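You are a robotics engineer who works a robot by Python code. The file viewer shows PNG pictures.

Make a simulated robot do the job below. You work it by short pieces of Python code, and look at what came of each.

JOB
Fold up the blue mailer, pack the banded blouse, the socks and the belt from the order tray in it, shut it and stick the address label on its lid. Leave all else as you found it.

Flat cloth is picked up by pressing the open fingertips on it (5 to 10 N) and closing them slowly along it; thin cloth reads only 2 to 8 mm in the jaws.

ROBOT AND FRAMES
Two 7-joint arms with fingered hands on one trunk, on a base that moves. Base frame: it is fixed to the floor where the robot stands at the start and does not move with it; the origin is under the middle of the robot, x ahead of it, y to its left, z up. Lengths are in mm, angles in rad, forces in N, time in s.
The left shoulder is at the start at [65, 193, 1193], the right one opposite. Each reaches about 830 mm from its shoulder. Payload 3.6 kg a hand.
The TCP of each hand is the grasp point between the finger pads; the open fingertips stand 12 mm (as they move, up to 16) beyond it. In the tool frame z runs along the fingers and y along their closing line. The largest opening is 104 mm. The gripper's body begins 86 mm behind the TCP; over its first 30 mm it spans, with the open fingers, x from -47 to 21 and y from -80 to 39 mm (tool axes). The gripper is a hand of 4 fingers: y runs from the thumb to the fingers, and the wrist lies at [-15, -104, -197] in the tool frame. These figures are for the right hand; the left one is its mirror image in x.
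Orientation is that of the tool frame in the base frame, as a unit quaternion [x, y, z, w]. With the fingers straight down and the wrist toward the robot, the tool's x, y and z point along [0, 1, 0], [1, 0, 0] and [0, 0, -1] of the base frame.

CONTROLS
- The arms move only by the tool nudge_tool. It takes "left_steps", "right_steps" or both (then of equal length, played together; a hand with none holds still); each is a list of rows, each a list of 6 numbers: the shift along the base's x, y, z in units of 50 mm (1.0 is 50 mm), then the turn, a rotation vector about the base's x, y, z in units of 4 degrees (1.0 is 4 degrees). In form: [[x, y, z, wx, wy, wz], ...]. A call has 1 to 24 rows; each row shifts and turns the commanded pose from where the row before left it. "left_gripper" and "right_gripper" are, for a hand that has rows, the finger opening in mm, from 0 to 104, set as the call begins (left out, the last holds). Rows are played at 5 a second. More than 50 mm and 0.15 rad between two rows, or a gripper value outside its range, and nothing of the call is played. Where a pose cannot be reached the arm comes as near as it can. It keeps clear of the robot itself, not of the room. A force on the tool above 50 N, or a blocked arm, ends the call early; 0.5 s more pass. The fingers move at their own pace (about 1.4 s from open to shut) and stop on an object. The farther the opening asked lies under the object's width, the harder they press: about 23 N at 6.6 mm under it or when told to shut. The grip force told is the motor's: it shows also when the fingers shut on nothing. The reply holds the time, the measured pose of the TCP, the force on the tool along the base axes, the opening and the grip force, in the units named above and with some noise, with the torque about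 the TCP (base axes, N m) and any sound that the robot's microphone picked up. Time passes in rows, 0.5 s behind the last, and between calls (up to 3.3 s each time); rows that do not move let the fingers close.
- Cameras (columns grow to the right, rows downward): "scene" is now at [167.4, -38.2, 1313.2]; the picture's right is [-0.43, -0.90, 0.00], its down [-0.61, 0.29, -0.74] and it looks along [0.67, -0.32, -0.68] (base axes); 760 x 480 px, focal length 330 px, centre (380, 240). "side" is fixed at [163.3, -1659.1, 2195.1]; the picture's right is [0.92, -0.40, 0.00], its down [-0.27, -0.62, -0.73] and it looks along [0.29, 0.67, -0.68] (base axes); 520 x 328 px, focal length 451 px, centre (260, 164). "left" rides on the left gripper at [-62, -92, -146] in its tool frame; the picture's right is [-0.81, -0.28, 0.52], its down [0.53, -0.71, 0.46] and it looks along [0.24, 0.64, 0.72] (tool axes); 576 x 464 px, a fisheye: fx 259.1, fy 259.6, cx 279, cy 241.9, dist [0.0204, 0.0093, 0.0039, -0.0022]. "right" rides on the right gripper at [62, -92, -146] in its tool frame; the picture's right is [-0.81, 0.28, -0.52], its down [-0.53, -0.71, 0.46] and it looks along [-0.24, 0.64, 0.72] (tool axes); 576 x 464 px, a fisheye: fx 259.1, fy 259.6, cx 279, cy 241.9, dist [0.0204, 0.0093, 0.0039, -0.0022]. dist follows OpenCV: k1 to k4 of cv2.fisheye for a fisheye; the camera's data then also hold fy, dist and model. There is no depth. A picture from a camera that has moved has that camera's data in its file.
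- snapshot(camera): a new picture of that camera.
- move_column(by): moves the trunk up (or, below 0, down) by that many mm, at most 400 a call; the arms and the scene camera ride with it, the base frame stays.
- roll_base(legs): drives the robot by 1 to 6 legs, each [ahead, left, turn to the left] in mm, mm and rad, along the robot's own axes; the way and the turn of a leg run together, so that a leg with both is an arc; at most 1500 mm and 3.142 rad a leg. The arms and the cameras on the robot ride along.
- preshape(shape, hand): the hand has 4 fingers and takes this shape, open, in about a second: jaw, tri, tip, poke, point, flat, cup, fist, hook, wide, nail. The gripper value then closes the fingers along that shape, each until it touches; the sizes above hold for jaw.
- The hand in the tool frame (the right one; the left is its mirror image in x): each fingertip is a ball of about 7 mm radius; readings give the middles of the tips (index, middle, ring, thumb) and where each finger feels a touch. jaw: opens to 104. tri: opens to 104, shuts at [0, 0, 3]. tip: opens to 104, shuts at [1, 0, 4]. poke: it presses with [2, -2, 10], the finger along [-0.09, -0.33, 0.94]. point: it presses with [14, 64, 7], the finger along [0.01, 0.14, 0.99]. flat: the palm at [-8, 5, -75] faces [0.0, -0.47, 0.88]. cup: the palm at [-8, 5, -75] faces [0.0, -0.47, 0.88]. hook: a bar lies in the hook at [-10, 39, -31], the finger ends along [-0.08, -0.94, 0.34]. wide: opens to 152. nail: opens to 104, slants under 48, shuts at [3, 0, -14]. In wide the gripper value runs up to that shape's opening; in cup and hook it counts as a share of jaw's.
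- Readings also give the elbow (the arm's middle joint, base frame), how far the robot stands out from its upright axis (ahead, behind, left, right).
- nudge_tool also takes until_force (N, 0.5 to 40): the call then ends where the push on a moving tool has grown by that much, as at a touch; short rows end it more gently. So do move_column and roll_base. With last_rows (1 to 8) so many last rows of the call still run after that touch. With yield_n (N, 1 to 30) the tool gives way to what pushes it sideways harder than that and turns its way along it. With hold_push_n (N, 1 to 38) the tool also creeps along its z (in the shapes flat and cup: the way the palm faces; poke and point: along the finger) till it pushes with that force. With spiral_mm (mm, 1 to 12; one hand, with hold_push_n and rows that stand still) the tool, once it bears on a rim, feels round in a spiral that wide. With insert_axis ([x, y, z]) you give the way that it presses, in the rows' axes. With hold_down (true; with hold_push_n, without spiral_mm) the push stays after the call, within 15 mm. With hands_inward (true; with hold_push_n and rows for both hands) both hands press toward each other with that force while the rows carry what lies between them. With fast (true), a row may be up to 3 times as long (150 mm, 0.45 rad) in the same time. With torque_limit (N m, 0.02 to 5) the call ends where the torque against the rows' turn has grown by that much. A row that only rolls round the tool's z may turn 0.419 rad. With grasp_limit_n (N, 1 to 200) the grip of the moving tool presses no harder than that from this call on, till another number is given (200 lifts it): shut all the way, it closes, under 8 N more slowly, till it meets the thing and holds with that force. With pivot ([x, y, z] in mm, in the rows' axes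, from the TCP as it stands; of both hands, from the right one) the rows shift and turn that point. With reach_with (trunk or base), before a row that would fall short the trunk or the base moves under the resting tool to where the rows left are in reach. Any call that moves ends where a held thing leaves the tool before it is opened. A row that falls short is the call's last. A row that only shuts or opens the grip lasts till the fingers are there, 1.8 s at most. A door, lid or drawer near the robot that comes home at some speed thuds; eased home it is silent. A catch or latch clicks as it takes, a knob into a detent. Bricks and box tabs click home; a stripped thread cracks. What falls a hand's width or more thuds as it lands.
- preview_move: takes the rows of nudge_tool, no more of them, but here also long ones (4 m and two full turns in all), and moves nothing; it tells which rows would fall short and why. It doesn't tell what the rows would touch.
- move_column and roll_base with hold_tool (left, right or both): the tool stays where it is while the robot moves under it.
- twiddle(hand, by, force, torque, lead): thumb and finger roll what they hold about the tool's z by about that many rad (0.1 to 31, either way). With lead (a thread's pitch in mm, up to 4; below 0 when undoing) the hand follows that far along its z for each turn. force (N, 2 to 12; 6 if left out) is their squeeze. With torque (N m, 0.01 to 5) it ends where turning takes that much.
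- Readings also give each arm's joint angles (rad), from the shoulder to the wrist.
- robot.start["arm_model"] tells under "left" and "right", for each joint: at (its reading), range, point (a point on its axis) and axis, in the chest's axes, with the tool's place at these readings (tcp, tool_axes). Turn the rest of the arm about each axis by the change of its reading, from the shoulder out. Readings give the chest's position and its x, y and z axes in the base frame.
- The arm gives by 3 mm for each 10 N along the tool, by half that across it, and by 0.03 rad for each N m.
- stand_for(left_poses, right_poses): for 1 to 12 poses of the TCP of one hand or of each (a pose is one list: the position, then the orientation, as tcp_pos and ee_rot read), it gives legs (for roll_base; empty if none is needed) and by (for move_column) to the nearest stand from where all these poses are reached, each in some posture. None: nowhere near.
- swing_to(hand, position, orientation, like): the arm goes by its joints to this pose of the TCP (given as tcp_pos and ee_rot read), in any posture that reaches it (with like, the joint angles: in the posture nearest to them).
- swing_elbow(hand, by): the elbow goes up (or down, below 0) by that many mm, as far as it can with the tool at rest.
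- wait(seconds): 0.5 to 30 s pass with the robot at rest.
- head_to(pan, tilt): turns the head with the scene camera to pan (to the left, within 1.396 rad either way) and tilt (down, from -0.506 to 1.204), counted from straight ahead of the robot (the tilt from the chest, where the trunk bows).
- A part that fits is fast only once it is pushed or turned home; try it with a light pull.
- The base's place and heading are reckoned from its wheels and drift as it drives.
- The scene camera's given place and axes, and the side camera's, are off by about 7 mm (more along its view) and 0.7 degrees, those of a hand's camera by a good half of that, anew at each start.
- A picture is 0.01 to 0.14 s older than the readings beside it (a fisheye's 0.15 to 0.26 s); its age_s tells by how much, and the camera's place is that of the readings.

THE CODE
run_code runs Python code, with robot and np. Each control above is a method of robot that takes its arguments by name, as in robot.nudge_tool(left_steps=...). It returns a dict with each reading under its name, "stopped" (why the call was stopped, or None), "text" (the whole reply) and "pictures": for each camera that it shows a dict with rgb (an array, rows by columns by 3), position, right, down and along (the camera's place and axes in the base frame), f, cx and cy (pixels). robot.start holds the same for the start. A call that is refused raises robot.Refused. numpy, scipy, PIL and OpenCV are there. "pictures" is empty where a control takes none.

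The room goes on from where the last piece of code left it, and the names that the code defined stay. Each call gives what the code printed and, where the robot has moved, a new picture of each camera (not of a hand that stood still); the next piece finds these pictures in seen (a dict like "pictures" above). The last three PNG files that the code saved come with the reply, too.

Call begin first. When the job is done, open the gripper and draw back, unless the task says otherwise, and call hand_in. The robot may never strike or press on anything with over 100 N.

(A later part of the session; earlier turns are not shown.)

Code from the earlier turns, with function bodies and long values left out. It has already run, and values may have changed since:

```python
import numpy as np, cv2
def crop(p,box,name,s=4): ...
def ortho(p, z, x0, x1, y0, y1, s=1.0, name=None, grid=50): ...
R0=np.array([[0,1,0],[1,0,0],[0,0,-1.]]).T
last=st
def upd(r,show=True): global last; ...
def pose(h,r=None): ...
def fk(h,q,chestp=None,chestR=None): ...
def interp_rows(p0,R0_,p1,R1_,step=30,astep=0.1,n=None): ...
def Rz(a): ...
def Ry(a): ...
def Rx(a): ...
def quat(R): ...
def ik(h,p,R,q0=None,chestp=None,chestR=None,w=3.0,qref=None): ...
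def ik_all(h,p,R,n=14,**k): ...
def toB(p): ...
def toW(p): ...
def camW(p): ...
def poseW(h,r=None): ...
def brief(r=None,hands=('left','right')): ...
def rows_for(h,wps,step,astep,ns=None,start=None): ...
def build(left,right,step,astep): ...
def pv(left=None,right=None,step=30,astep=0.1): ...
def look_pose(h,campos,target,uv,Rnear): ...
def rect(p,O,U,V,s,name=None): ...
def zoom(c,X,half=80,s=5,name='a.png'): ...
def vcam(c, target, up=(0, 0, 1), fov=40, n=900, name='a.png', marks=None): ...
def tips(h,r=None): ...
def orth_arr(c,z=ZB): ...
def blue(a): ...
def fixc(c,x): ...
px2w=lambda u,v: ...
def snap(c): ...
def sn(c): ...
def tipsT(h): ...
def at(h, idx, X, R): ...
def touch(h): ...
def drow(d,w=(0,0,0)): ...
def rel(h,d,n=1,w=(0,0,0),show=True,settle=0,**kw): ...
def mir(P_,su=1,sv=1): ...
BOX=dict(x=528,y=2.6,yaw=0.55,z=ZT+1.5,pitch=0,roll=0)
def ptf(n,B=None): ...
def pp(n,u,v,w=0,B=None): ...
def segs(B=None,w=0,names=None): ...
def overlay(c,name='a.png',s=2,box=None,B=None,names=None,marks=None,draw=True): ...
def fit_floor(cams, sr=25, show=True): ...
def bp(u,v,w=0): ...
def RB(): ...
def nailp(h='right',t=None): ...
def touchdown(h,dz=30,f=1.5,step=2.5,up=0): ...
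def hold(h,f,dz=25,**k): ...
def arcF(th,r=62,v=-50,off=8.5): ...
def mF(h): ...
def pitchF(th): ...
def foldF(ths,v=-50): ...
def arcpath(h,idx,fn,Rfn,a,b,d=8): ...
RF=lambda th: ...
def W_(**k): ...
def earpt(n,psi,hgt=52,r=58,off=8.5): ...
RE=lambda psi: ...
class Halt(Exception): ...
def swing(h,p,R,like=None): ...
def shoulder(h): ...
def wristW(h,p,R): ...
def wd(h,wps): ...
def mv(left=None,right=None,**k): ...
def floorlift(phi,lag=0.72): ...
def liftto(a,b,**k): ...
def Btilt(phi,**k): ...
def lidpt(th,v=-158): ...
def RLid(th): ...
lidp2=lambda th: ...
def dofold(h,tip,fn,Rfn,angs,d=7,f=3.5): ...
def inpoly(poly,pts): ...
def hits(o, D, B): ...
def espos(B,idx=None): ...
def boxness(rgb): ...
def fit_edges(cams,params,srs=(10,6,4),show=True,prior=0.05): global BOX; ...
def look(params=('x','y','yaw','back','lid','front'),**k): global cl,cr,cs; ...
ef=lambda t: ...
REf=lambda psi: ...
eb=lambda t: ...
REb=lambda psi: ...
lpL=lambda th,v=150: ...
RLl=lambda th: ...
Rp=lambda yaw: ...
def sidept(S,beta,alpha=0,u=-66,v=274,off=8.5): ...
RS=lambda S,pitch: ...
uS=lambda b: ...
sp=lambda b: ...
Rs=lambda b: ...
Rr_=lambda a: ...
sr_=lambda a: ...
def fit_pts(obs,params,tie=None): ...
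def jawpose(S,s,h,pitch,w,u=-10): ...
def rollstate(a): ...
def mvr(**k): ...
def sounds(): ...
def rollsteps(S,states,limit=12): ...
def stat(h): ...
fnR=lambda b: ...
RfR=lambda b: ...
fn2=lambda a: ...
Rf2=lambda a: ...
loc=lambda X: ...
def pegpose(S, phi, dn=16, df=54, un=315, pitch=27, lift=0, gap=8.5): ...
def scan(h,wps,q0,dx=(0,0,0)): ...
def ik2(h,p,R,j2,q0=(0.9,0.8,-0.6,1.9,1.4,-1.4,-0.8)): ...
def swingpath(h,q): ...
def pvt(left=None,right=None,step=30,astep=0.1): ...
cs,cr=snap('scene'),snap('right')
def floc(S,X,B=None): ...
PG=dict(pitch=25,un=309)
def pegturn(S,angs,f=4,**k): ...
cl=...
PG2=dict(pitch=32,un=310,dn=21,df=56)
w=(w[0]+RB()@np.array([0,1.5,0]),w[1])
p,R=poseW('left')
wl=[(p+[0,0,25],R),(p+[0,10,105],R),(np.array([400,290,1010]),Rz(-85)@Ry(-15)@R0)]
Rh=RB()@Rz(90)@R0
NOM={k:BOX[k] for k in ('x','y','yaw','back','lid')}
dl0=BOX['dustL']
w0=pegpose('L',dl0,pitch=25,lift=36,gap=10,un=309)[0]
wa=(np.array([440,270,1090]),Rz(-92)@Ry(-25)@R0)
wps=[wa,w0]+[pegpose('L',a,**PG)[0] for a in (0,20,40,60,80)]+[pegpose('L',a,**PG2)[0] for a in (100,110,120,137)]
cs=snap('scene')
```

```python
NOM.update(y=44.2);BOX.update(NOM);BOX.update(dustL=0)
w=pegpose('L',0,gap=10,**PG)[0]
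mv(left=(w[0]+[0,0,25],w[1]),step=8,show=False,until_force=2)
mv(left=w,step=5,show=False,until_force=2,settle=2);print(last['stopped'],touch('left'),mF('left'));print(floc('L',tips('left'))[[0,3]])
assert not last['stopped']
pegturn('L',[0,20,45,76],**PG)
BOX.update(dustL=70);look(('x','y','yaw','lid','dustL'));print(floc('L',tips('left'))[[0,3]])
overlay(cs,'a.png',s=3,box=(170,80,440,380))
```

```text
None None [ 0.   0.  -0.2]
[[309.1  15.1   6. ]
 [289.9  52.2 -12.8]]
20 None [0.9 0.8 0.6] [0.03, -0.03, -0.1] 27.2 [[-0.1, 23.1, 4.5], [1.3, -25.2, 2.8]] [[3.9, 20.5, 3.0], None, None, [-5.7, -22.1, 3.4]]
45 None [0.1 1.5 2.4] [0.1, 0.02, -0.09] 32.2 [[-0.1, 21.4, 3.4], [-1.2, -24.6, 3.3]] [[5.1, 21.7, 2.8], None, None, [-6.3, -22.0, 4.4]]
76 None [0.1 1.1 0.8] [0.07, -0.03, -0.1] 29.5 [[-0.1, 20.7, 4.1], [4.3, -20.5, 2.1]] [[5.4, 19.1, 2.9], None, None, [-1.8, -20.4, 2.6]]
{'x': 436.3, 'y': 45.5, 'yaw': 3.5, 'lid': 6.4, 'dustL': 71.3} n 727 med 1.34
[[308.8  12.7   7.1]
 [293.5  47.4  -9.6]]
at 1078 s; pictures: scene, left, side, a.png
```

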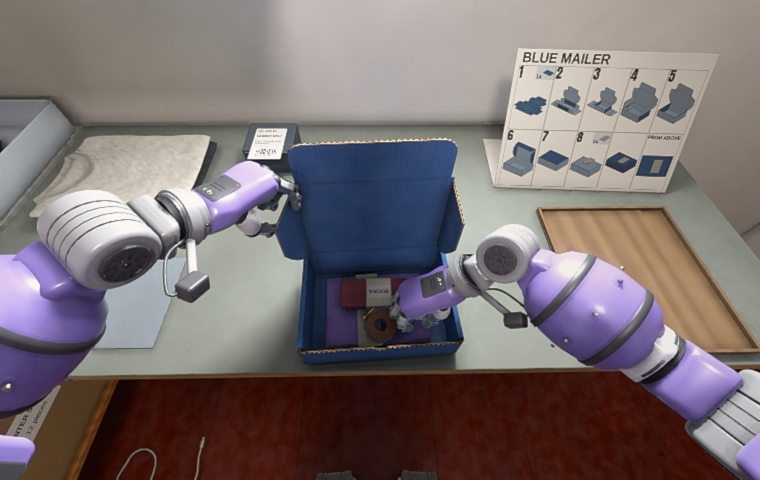

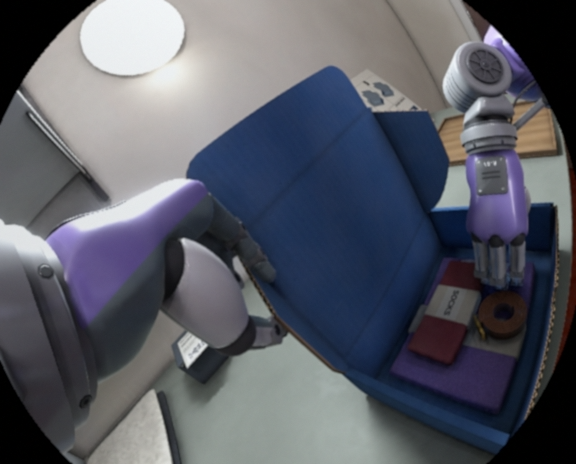

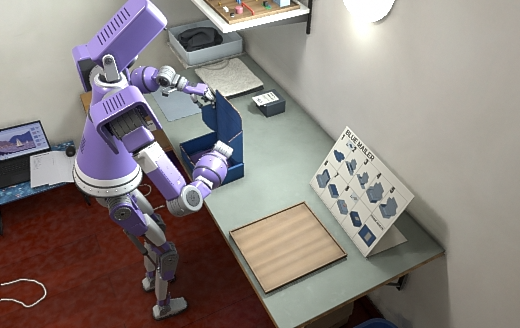

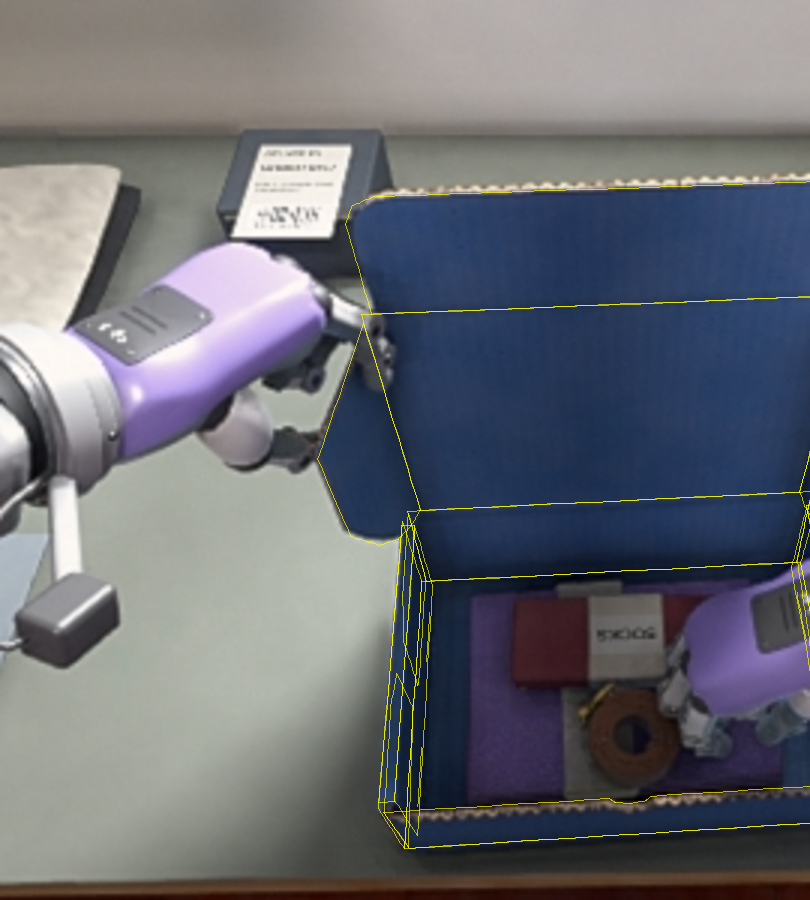

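```python
NOM.update(y=44.8,lid=5.6);BOX.update(NOM)
pegturn('L',[76,36],**PG)
mvr(left=pegpose('L',36,**PG2)[0],step=3,astep=0.03,show=False)
pvt(left=[pegpose('L',a,**PG2)[0] for a in (60,80,90,100,110,120,139)])
pegturn('L',[36,80,120,139],**PG2)
BOX.update(dustL=134);look(('x','y','yaw','lid','dustL'));print(floc('L',tips('left'))[[0,3]])
BOX.update(NOM)
pegturn('L',[139,95,86],**PG2)
BOX.update(dustL=87);look(('x','y','yaw','lid','dustL'));print(floc('L',tips('left'))[[0,3]])
overlay(cs,'a.png',s=3,box=(170,80,440,380))
```

```text
36 None [-0.2 -0.1 -0.2] [-0.01, -0.01, -0.02] 29.2 [[-0.1, 22.7, 4.3], [0.0, -22.6, 2.7]] None
80 None [-0.1  2.5 -0.2] [0.06, -0.02, -0.08] 29.8 [[-0.3, 22.1, 4.3], [0.1, -23.9, 2.8]] [None, None, None, [-5.7, -20.7, 4.3]]
120 None [-0.7  0.   1.2] [0.09, 0.04, -0.09] 29.0 [[0.6, 23.4, 5.3], [0.2, -23.0, 3.0]] [[4.0, 28.8, -12.1], None, None, [-6.3, -22.1, 4.6]]
139 None [-1.5 -0.4  2.6] [0.09, 0.07, -0.09] 31.7 [[-0.4, 23.4, 3.7], [0.2, -23.0, 3.0]] [[5.8, 28.6, -13.7], None, None, [-4.5, -20.8, 3.6]]
{'x': 438.3, 'y': 45.4, 'yaw': 3.1, 'lid': 3.7, 'dustL': 134.4} n 441 med 1.31
[[309.6  26.3   4.6]
 [284.4  62.6  -9.5]]
95 None [-0.2 -1.3  0.7] [0.01, 0.01, -0.04] 32.1 [[0.0, 22.1, 3.6], [0.2, -23.0, 3.0]] [[5.3, 30.3, -16.1], None, None, [-6.4, -20.7, 5.0]]
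86 None [ 0.1 -1.1 -0. ] [0.02, -0.03, -0.01] 30.6 [[0.0, 22.1, 3.6], [0.3, -24.0, 2.3]] [[4.9, 28.5, -14.9], None, None, [-6.1, -20.8, 5.3]]
{'x': 438.4, 'y': 44.7, 'yaw': 3.8, 'lid': 5.5, 'dustL': 88.1} n 594 med 0.95
[[309.4  22.9   5.7]
 [285.9  57.8 -13. ]]
at 1091 s; pictures: scene, right, left, side, a.png
```

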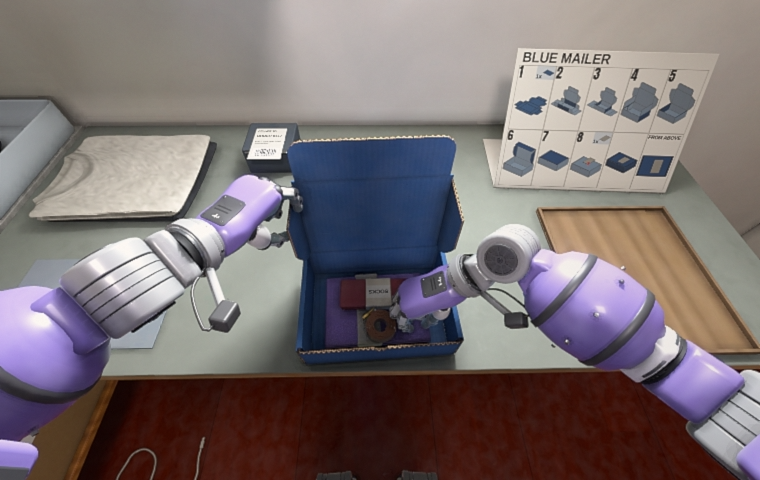

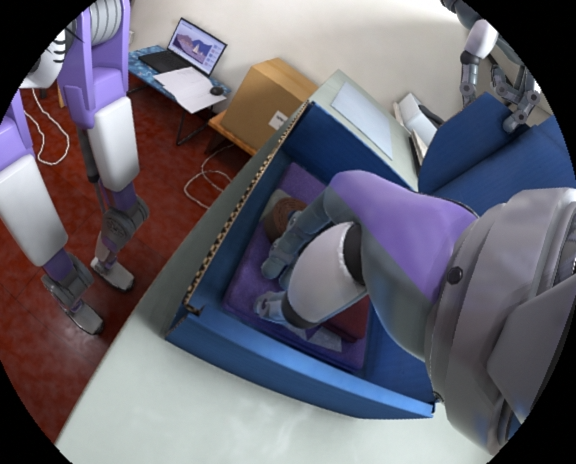

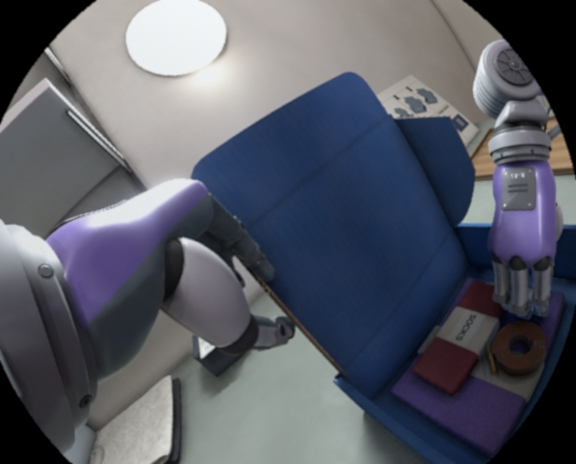

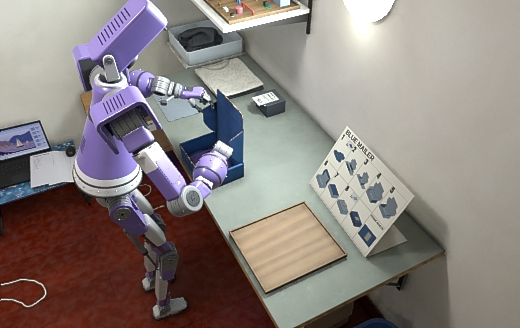

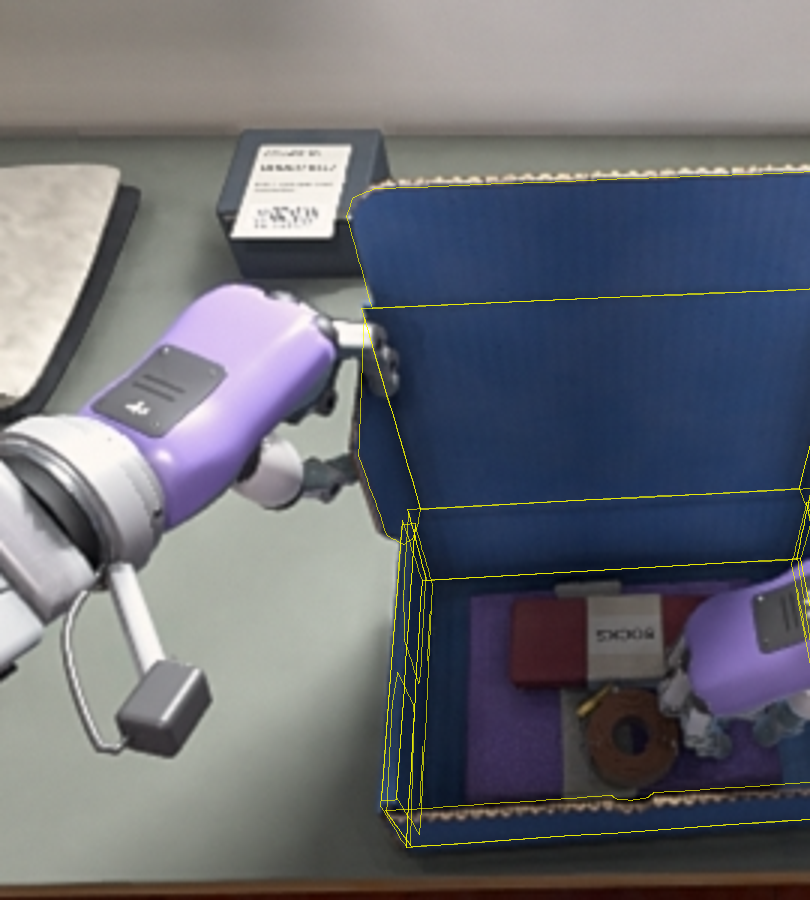

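```python
BOX.update(NOM)
w=pegpose('L',84,gap=9.5,**PG2)[0];w=(w[0]+RB()@np.array([0,-1.0,0]),w[1])
mvr(left=w,step=3,astep=0.03,show=False,settle=1);print(touch('left'))
wl=[(w[0]+[0,0,38],w[1]),(w[0]+[-70,130,45],Rz(-25)@w[1])];pvt(left=wl)
mvr(left=wl,step=10,show=False,settle=1);print(touch('left'))
BOX.update(dustL=85);look(('x','y','yaw','lid','dustL'))
qa=vcam(cs,pp('dustL',250,150),fov=22,name='a.png',marks=[pp('dustL',u,v,0,W_(dustL=a)) for a in (80,90) for u,v in ((308,186),(238,186))]+[pp('lid',333,120),pp('lid',166,120),bp(60,123,77),bp(60,132.5,77)])
qb=vcam(cs,pp('dustR',250,-150),fov=22,name='b.png',marks=[pp('dustR',u,-v,0,W_(dustR=a)) for a in (80,90) for u,v in ((308,186),(238,186))]+[pp('lid',333,-120),pp('lid',166,-120),bp(60,-123,77),bp(60,-132.5,77)])
```

```text
None
None
{'x': 436.5, 'y': 44.2, 'yaw': 3.9, 'lid': 4.7, 'dustL': 89.4} n 738 med 1.05
at 1099 s; pictures: scene, right, left, side, a.png, b.png
```

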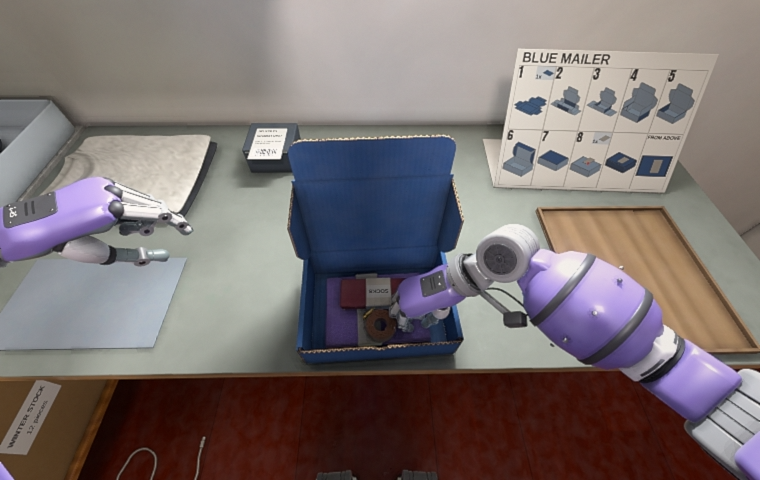

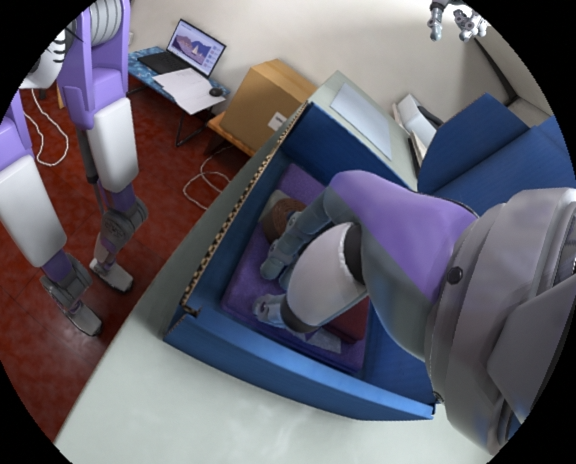

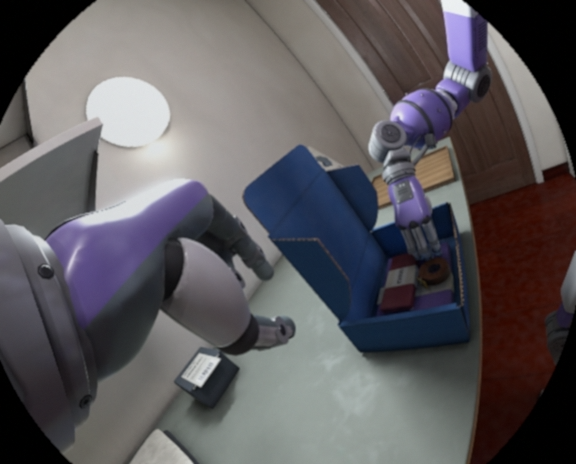

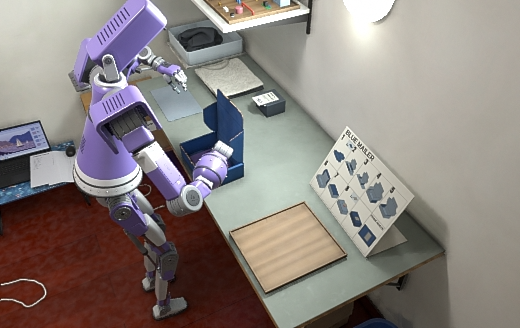

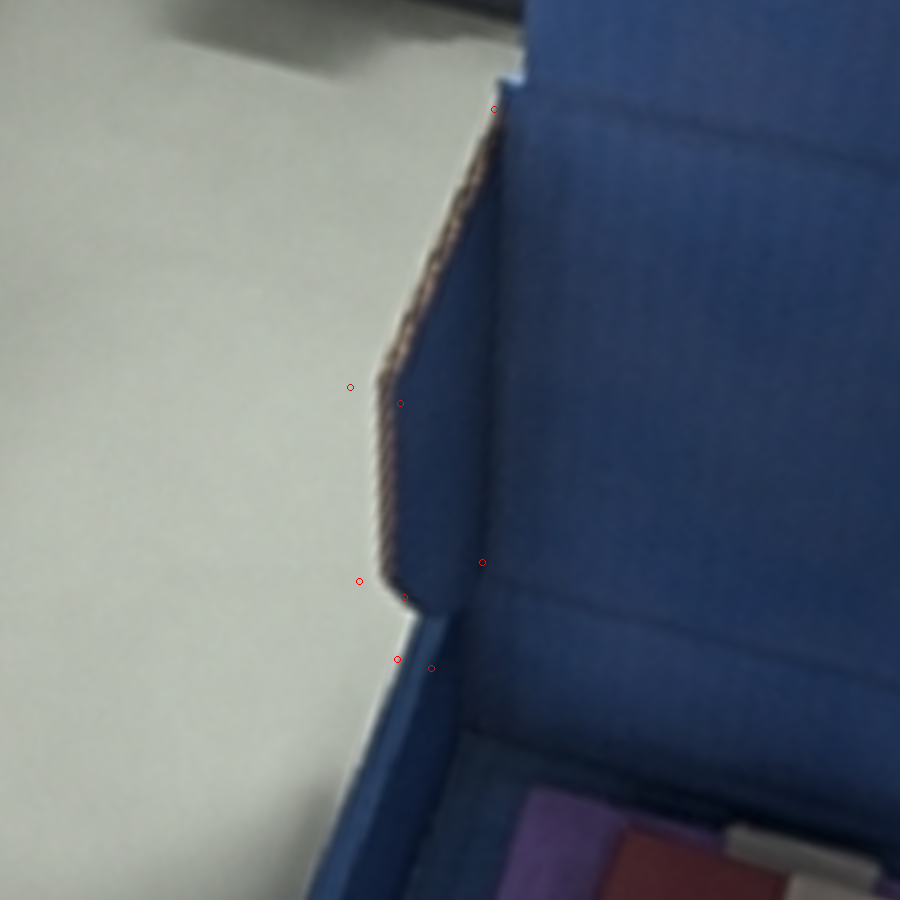

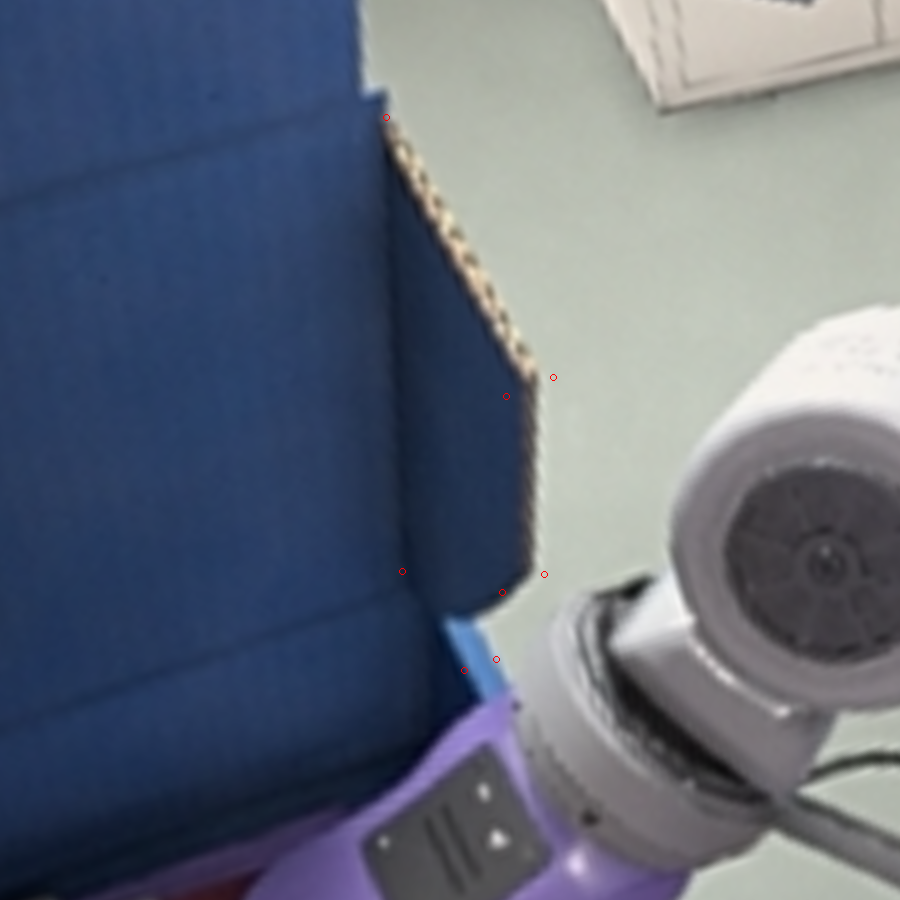

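```python
BOX.update(dustL=86.5,dustR=85,back=87.5,lid=1.0,tuck=0)
fit_edges([cs,cl,cr],['x','y','yaw','lid','tuck'])
overlay(cl,'a.png',s=3,box=(200,110,520,400));overlay(cs,'b.png',s=3,box=(250,110,520,390))
upd(robot.preshape(shape='tri',hand='left'),False)
rel('left',[0,0,0],4,show=False,left_gripper=34.0,grasp_limit_n=200);print(tipsT('left'))
NOM={k:BOX[k] for k in ('x','y','yaw','back','lid','tuck')}
def pinpose(phi,dpsi,pitch,d=57,v=20):
    B=dict(BOX);B.update(NOM);B.update(tuck=phi,lid=NOM['lid']+dpsi)
    R=RB()@Ry(-pitch)@R0
    return (pp('tuck',339+d,v,0,B)-R@np.array([0,0,3.5]),R)
PATH=[(0,0,8),(10,4,28),(25,5,45),(45,5,60),(70,5,72),(90,5,78),(104,5,82)]
w0=pinpose(NOM['tuck'],0,8);w0=(w0[0]+[0,0,40],w0[1])
wa=(np.array([490,190,1170]),Rz(-35)@Ry(-20)@R0)
wps=[wa,w0]+[pinpose(*a) for a in PATH];print([w[0].round() for w in wps],wd('left',wps));pv(left=wps)
```

```text
{'x': 436.7, 'y': 44.1, 'yaw': 3.8, 'lid': -0.7, 'tuck': 5.9} n 717 med 1.05
[[ -9.5  24.2   3.6]
 [  8.8  23.4   4.3]
 [ 24.6  -7.3 -55.4]
 [ -0.1 -24.7   3.3]]
[array([ 490,  190, 1170]), array([ 534.,   71., 1172.]), array([ 540.,   71., 1132.]), array([ 513.,   69., 1131.]), array([ 494.,   68., 1125.]), array([ 478.,   67., 1112.]), array([ 465.,   66., 1091.]), array([ 462.,   66., 1071.]), array([ 464.,   66., 1057.])] [267. 343. 344. 282. 269. 292. 335. 369. 395.]
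every row is in reach
at 1102 s; pictures: scene, side, a.png, b.png
```

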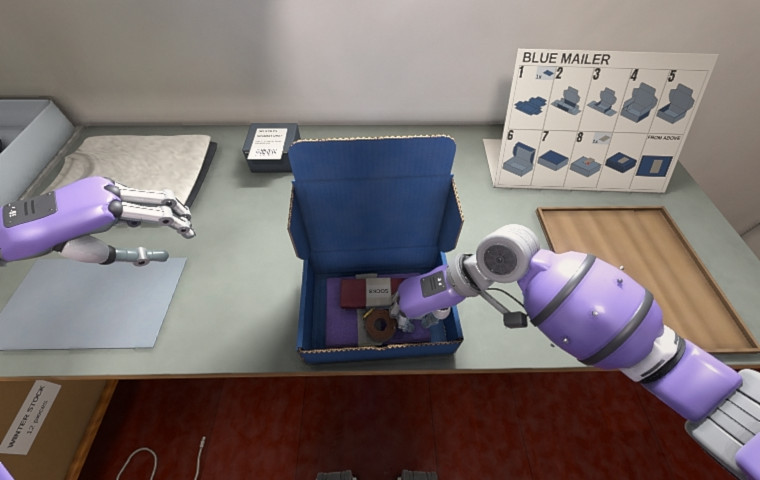

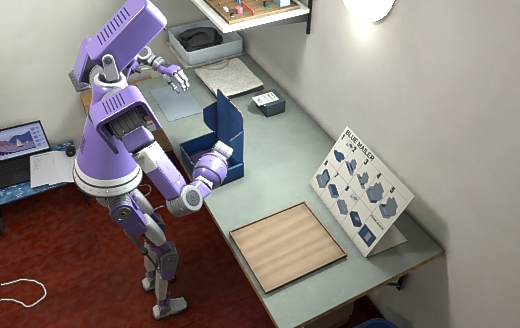

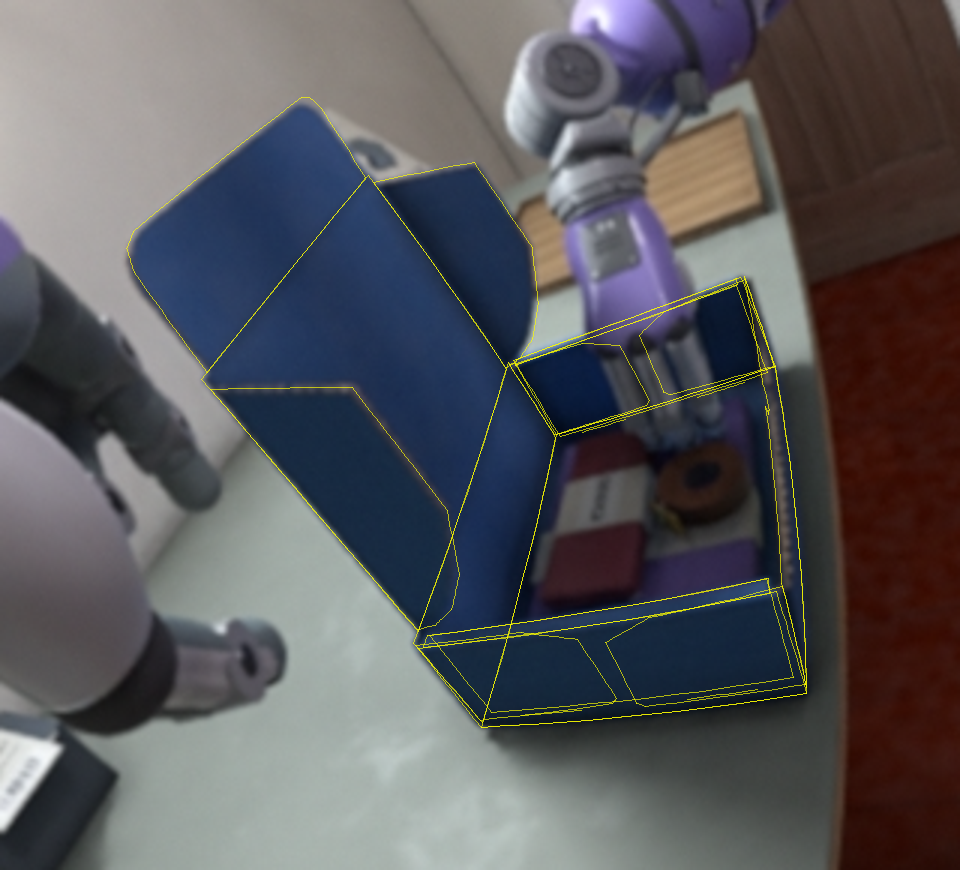

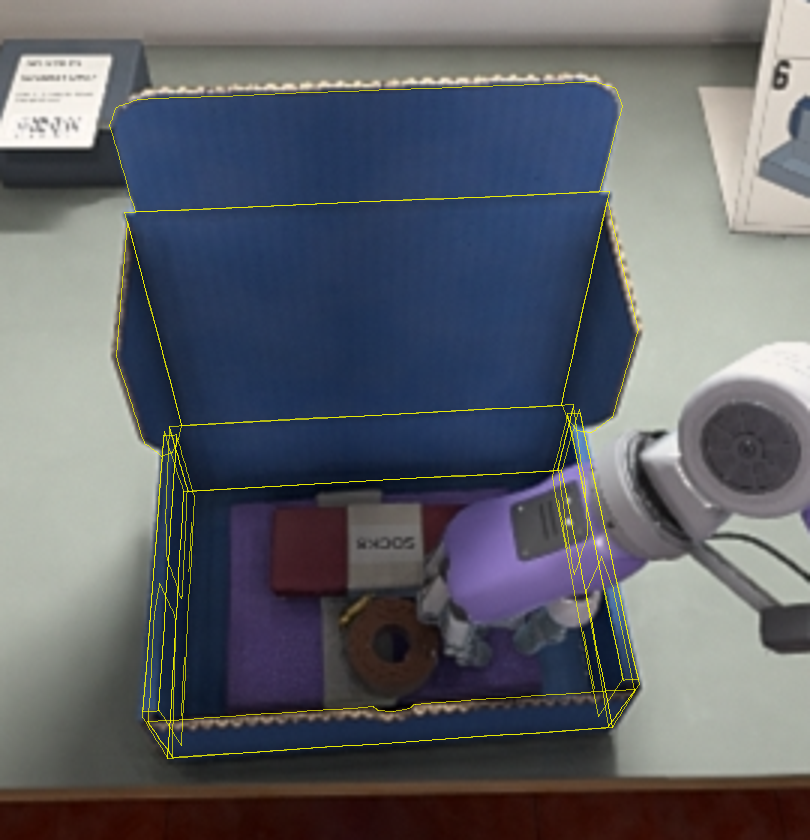

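```python
p,R=poseW('left')
wps=[(p+[0,-20,80],R),wa,w0];pvt(left=wps)
mv(left=wps,step=22,show=False,settle=1)
w=pinpose(NOM['tuck'],0,8)
mv(left=w,step=6,show=False,until_force=2,settle=2);print(last['stopped'],touch('left'))
look(('lid','tuck'))
def tloc(X,B=None):
    R,t=ptf('tuck',B);l=(np.array(X)-t)@R;l[...,0]-=339;return l
print(tloc(tips('left')))
overlay(cl,'a.png',s=2)
```

```text
None None
{'lid': -1.4, 'tuck': 7.3} n 553 med 1.0
[[ 60.2   9.7 -21.7]
 [ 59.4  28.  -21. ]
 [116.4  44.   14.4]
 [ 56.6  19.1  27.1]]
at 1109 s; pictures: scene, left, side, a.png
```

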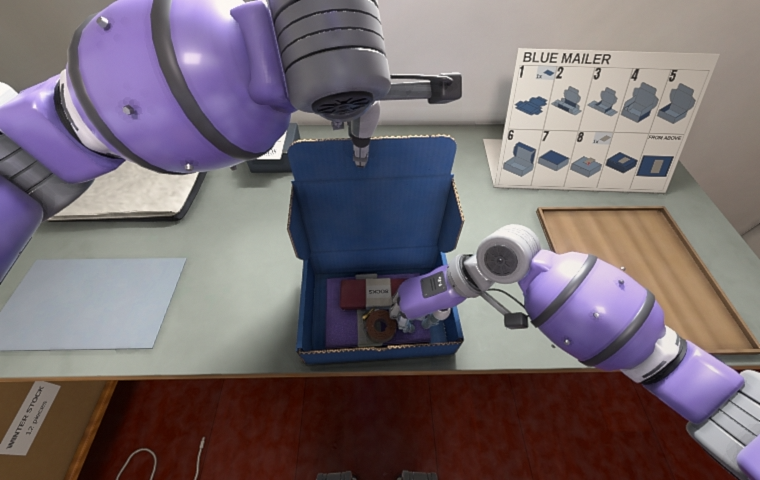

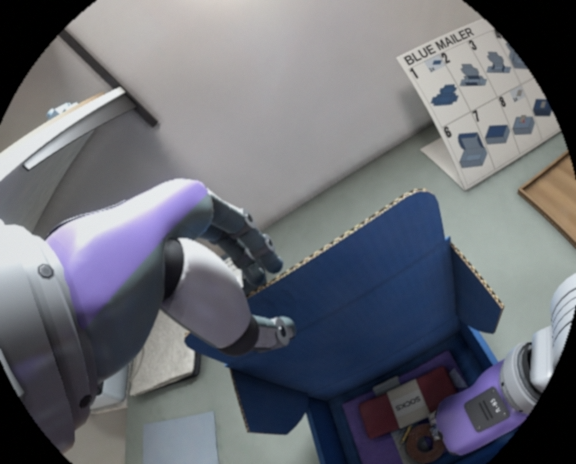

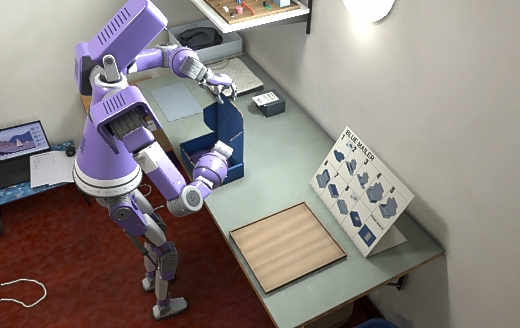

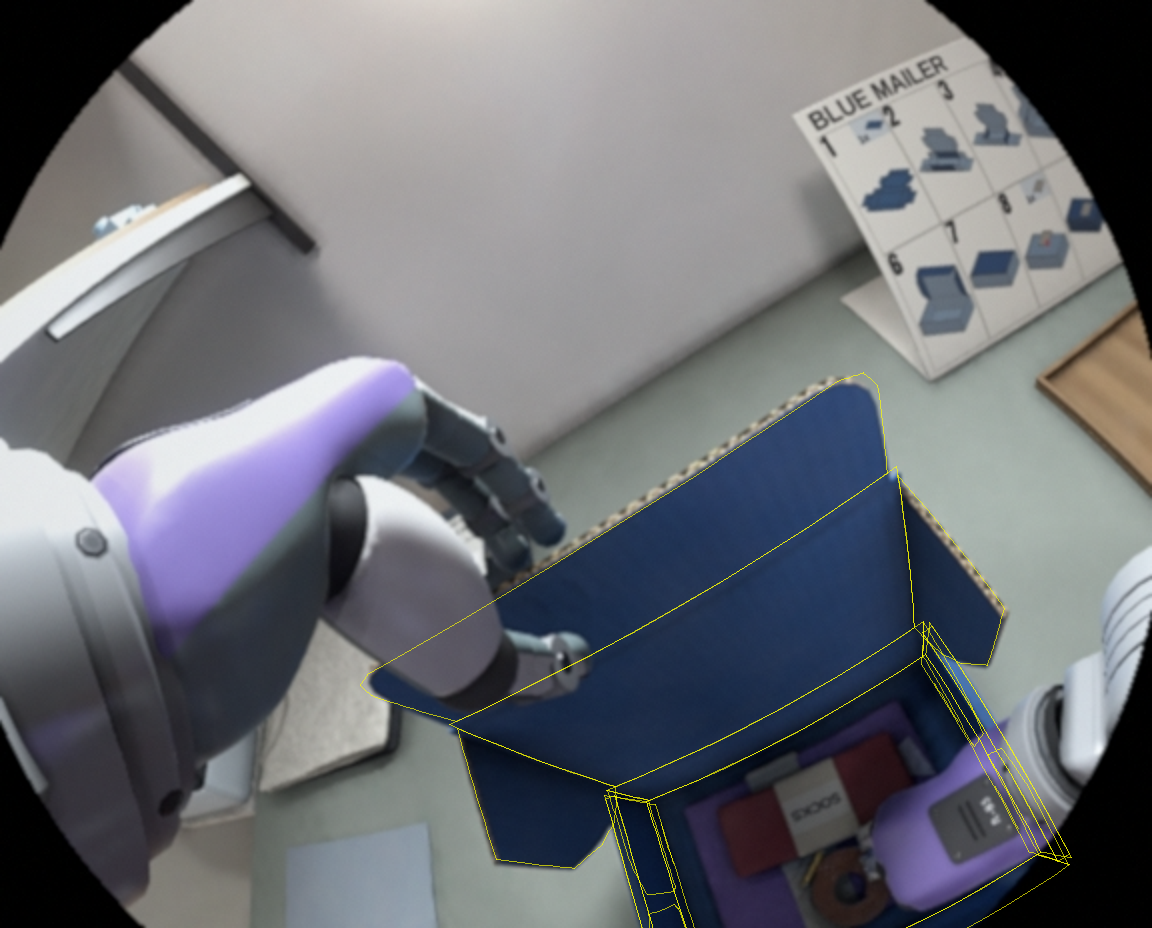

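```python
mv(left=pinpose(NOM['tuck'],0,8,d=54),step=3,show=False,settle=1)
rel('left',[0,0,0],5,show=True,left_gripper=0.0,grasp_limit_n=200)
def pinrun(states,f=12,d=55):
    for a,b in zip(states[:-1],states[1:]):
        n=max(2,int(np.ceil(max(abs(b[0]-a[0]),abs(b[2]-a[2]))/4)))
        mvr(left=[pinpose(*(np.array(a)+(np.array(b)-np.array(a))*t),d=d) for t in np.linspace(0,1,n+1)[1:]],step=10,astep=0.1,show=False,settle=2,until_force=f)
        print(b,last['stopped'],mF('left'),last['left_torque'],last['left_grip_width'],touch('left'))
        if last['stopped']: raise Halt('force')
pinrun([(6,0,8),(14,4,30),(28,5,46),(45,5,60)])
BOX.update(tuck=45,lid=NOM['lid']+5);look(('lid','tuck'));fit_edges([cs,cl,cr],['back','lid','tuck'])
print(tloc(tips('left')))
overlay(cl,'a.png',s=2)
```

```text
t=1113.2 stop=None
 l pW=[ 534.8   70.8 1128.3] F=[ 0.3 -0.5  0.1] T=[-0.02, 0.01, -0.02] w=0.4 gf=22.6
  * left_mean force: [0.14, 0.0, 0.14]
  * left_touch: [[-9.3, 0.7, 2.1], [9.0, 0.8, 3.4], -, [-1.1, -2.0, 3.1]]
  * right_mean force: [0.29, -0.83, 14.01]
  * right_still pressing with: 14
  * right_touch: [[9.5, 14.4, 11.6], -, -, [3.3, -17.6, 12.1]]
(14, 4, 30) None [0.3 0.2 0.1] [0.01, 0.11, -0.02] 0.4 [[-8.4, 2.8, 2.5], [6.4, 2.2, 1.7], None, [-1.1, -2.3, 3.5]]
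(28, 5, 46) None [ 0.1 -4.7  0.5] [0.03, 0.11, -0.09] 0.4 [[-8.3, 4.1, -0.9], [8.1, 2.6, 2.6], None, [-1.3, -2.4, 3.7]]
t=1119.3 stop=None
 l pW=[ 487.    68.3 1120.9] F=[-1.3 -1.9  7.8] T=[-0.01, 0.11, -0.05] w=0.4 gf=23.6
 r pW=[398.2 -27.7 849.5] F=[ 1.4 -1.6 13.9] T=[-0.24, 0.0, 0.0] w=13.9 gf=0.0
  * left_touch: [[-9.2, 5.0, 0.4], [8.4, 4.3, 2.8], -, [-1.6, -0.9, 4.0]]
  * left hand out of reach, approached as far as the arm can: row 3 (row 3: joint 3, 6, 7 at its end (1 is at the shoulder); short by 5.0 mm and 0.052 rad)
  * right_still pressing with: 14
  * right_touch: [[9.7, 14.2, 12.7], -, -, [2.8, -16.8, 12.1]]
Traceback (most recent call last):
  File "code152", line 9, in <module>
    pinrun([(6,0,8),(14,4,30),(28,5,46),(45,5,60)])
    ~~~~~~^^^^^^^^^^^^^^^^^^^^^^^^^^^^^^^^^^^^^^^^^
  File "code152", line 6, in pinrun
    mvr(left=[pinpose(*(np.array(a)+(np.array(b)-np.array(a))*t),d=d) for t in np.linspace(0,1,n+1)[1:]],step=10,astep=0.1,show=False,settle=2,until_force=f)
    ~~~^^^^^^^^^^^^^^^^^^^^^^^^^^^^^^^^^^^^^^^^^^^^^^^^^^^^^^^^^^^^^^^^^^^^^^^^^^^^^^^^^^^^^^^^^^^^^^^^^^^^^^^^^^^^^^^^^^^^^^^^^^^^^^^^^^^^^^^^^^^^^^^^^^^^^^
  File "code79", line 5, in mvr
    if 'out of reach' in r['text']: brief(r);raise Halt('reach')
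                                             ^^^^^^^^^^^^^^^^^^^
Halt: reach
at 1119 s; pictures: scene, left, side
```

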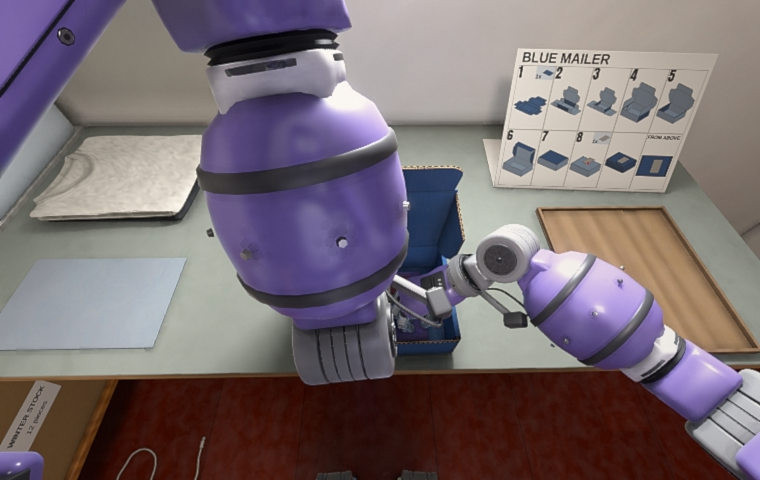

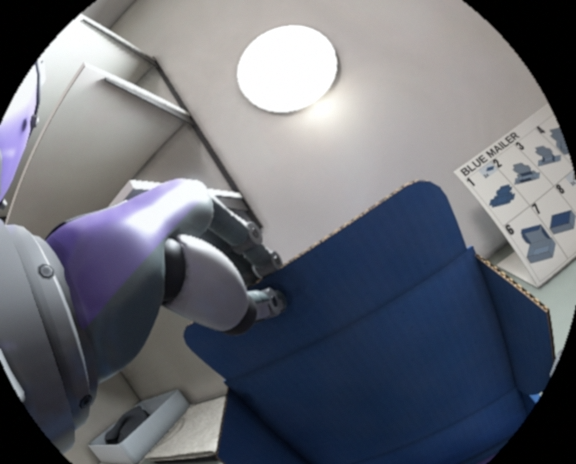

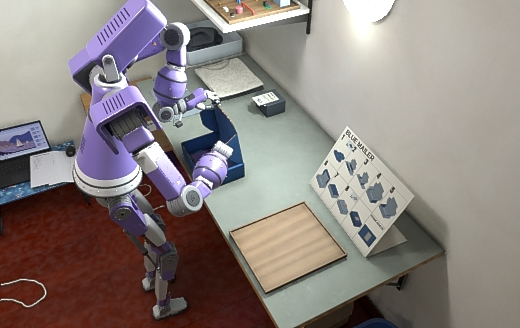

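```python
print(last['left_joint angles'],toW(last['left_elbow']),poseW('left'),mF('left'))
cs,cl,cr=snap('scene'),snap('left'),snap('right')
BOX.update(back=75,lid=28,tuck=20)
fit_edges([cs,cl,cr],['back','lid','tuck'])
fit_edges([cs,cl,cr],['back','lid','tuck'])
print(tloc(tips('left')))
overlay(cl,'a.png',s=2);overlay(cr,'b.png',s=2)
sd_=robot.snapshot(camera='side')['pictures']['side'];crop(sd_,(150,60,280,210),'c.png',6)
for j2 in (0.3,0.5,0.8,1.1): print(j2,ik2('left',*poseW('left'),j2,q0=[1.0,0.8,-1.2,2.3,0,-1,1]))
```

```text
[2.243, -0.3, -2.541, 2.395, 0.646, -2.016, 3.004] [ 373.9  130.3 1422.3] (array([ 487. ,   68.3, 1120.9]), array([[-0.1,  0.6,  0.8],
       [ 1. ,  0. ,  0.1],
       [ 0. ,  0.8, -0.6]])) [-1.3 -1.9  7.8]
{'back': 79.9, 'lid': 20.9, 'tuck': 8.4} n 274 med 1.0
{'back': 80.1, 'lid': 20.6, 'tuck': 8.8} n 273 med 1.0
[[ 56.3  11.7  -9.7]
 [ 55.5  30.4  -9.2]
 [110.3  45.8  37.3]
 [ 52.5  20.    1.7]]
0.3 (array([ 0.4,  0.3, -1. ,  2.4, -1. , -1.4,  0.9]), np.float64(2.637851474088577e-13), np.float64(0.11886258156269403))
0.5 (array([ 1. ,  0.5, -1.6,  2.4, -0.7, -1.9,  1.3]), np.float64(1.9618002880488317), np.float64(0.10685790800318062))
0.8 (array([ 1. ,  0.5, -1.6,  2.4, -0.7, -1.8,  1.4]), np.float64(15.387244914488434), np.float64(0.07937030170775783))
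1.1 (array([ 1. ,  0.6, -1.6,  2.5, -0.7, -1.7,  1.4]), np.float64(29.298281651091816), np.float64(0.04616947535058813))
at 1119 s; pictures: a.png, b.png, c.png
```

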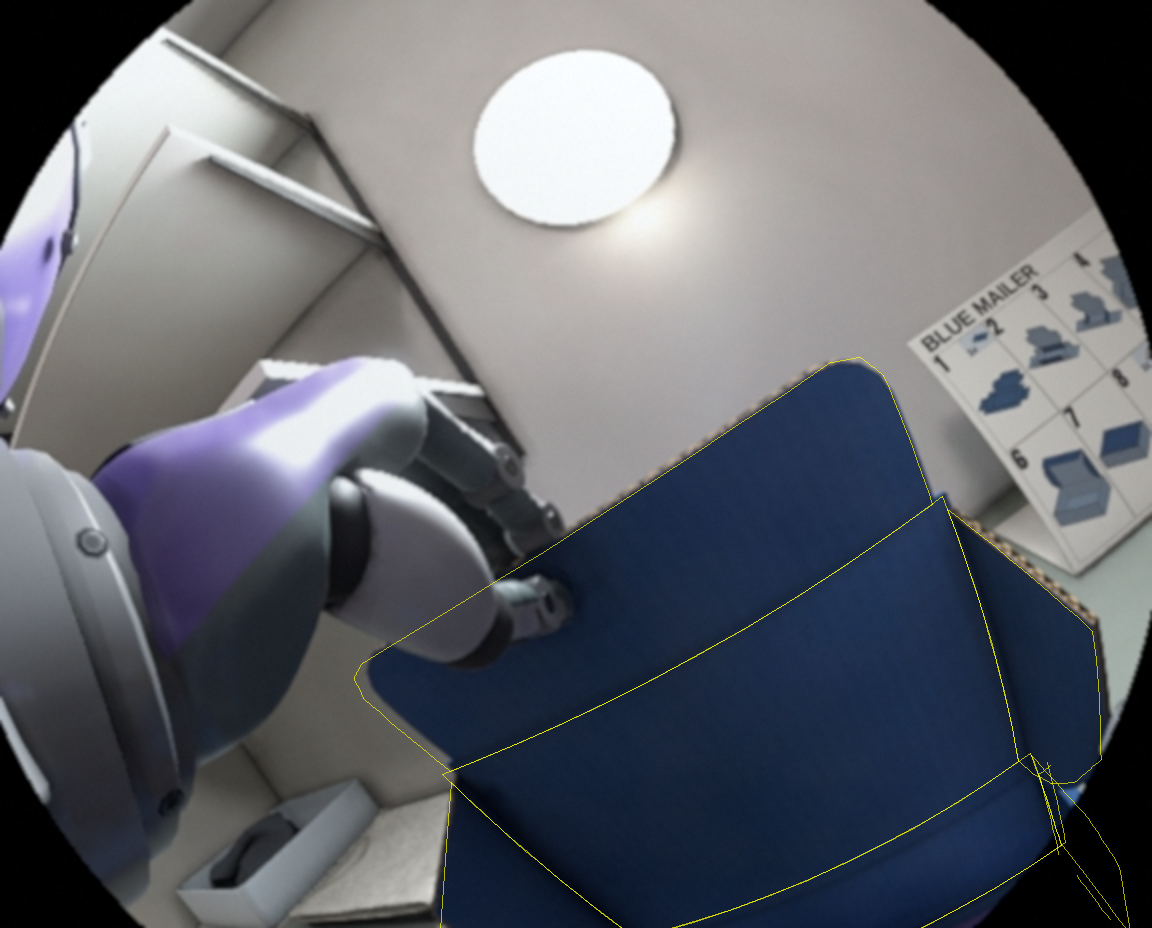

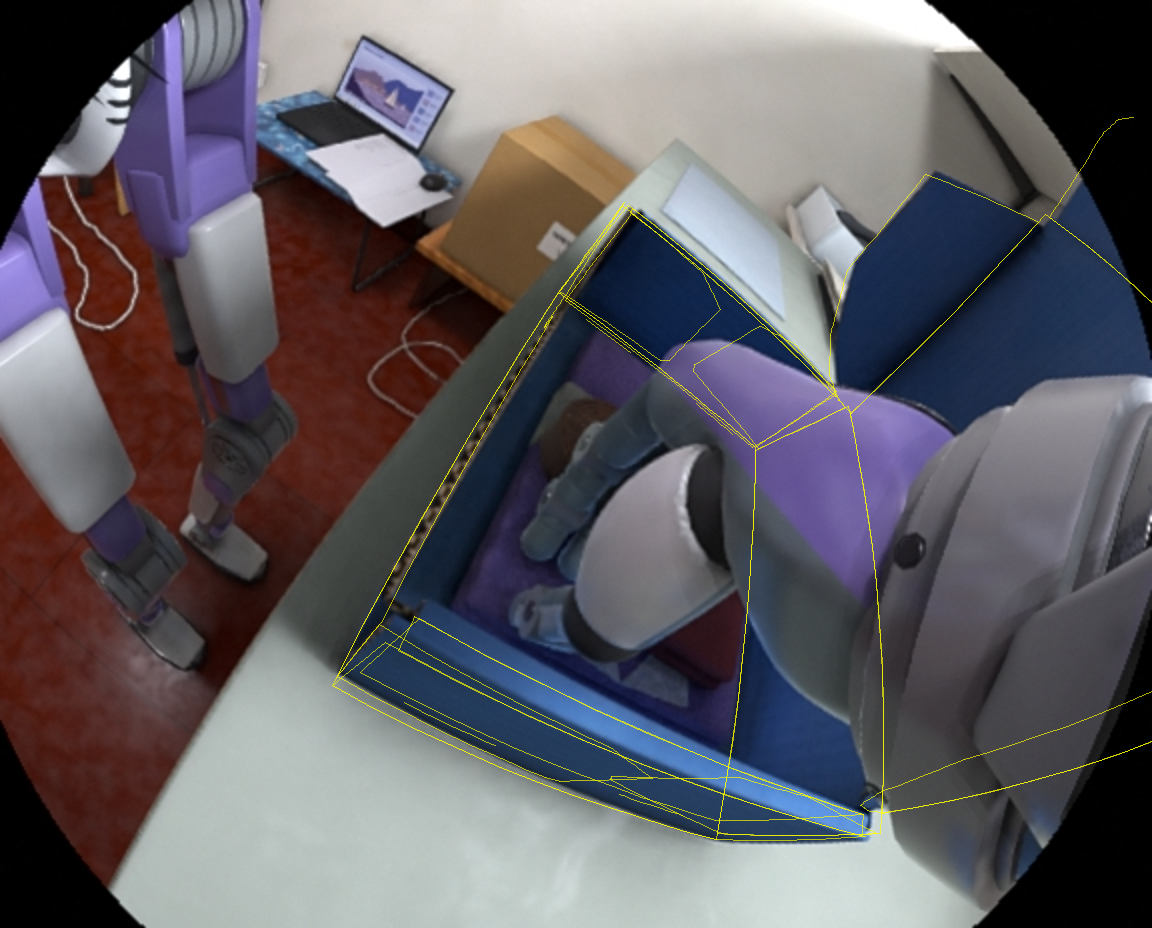

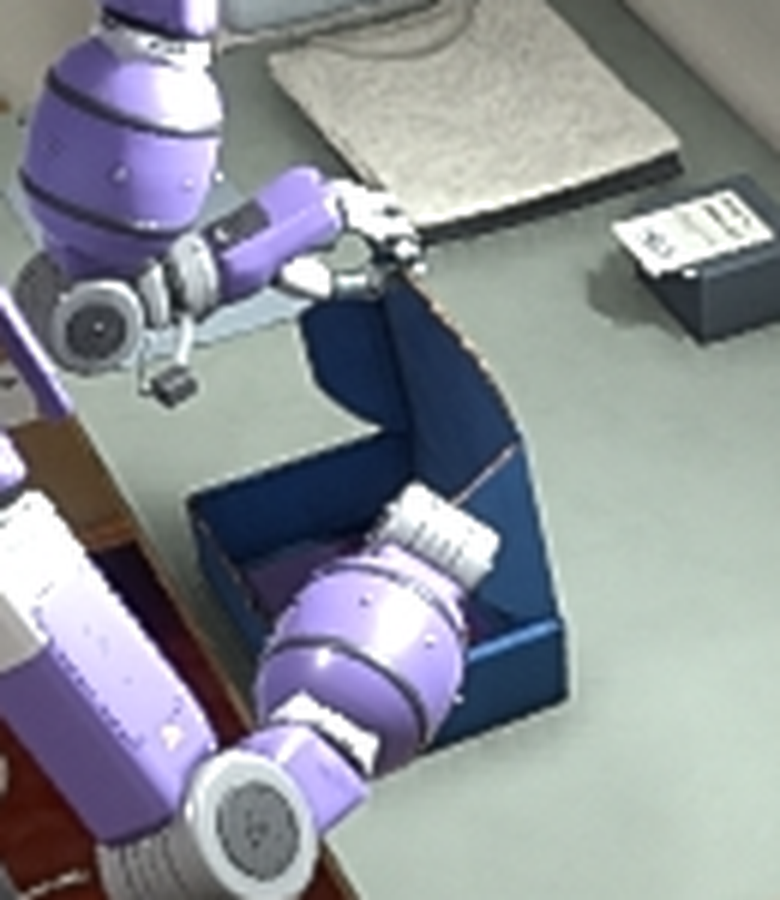

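```python
back=[pinpose(*a,d=56) for a in [(28,5,46),(21,4.5,38),(14,4,30),(10,2,19),(6,0,8)]]
pv(left=back,step=10)
mvr(left=back,step=10,astep=0.07,show=False,settle=2);print(mF('left'),last['left_joint angles'],toW(last['left_elbow']))
rel('left',[0,0,0],4,show=False,left_gripper=34.0)
p,R=poseW('left');mvr(left=(p+[0,0,45],R),step=10,show=False,settle=1)
BOX.update(NOM);look(('lid','tuck'));fit_edges([cs,cl,cr],['back','lid','tuck'])
print(last['left_joint angles'],toW(last['left_elbow']))
```

```text
every row is in reach
[ 0.3 -4.1  0.5] [2.375, 0.319, -2.224, 2.142, 1.051, -1.126, 2.039] [ 356.8  314.2 1469.9]
{'lid': -1.8, 'tuck': 12.2} n 468 med 1.5
{'back': 80.1, 'lid': 10.3, 'tuck': 3.3} n 475 med 1.5
[2.466, 0.353, -2.171, 2.128, 1.185, -1.126, 1.927] [ 337.7  324.3 1494.4]
at 1128 s; pictures: scene, left, side
```

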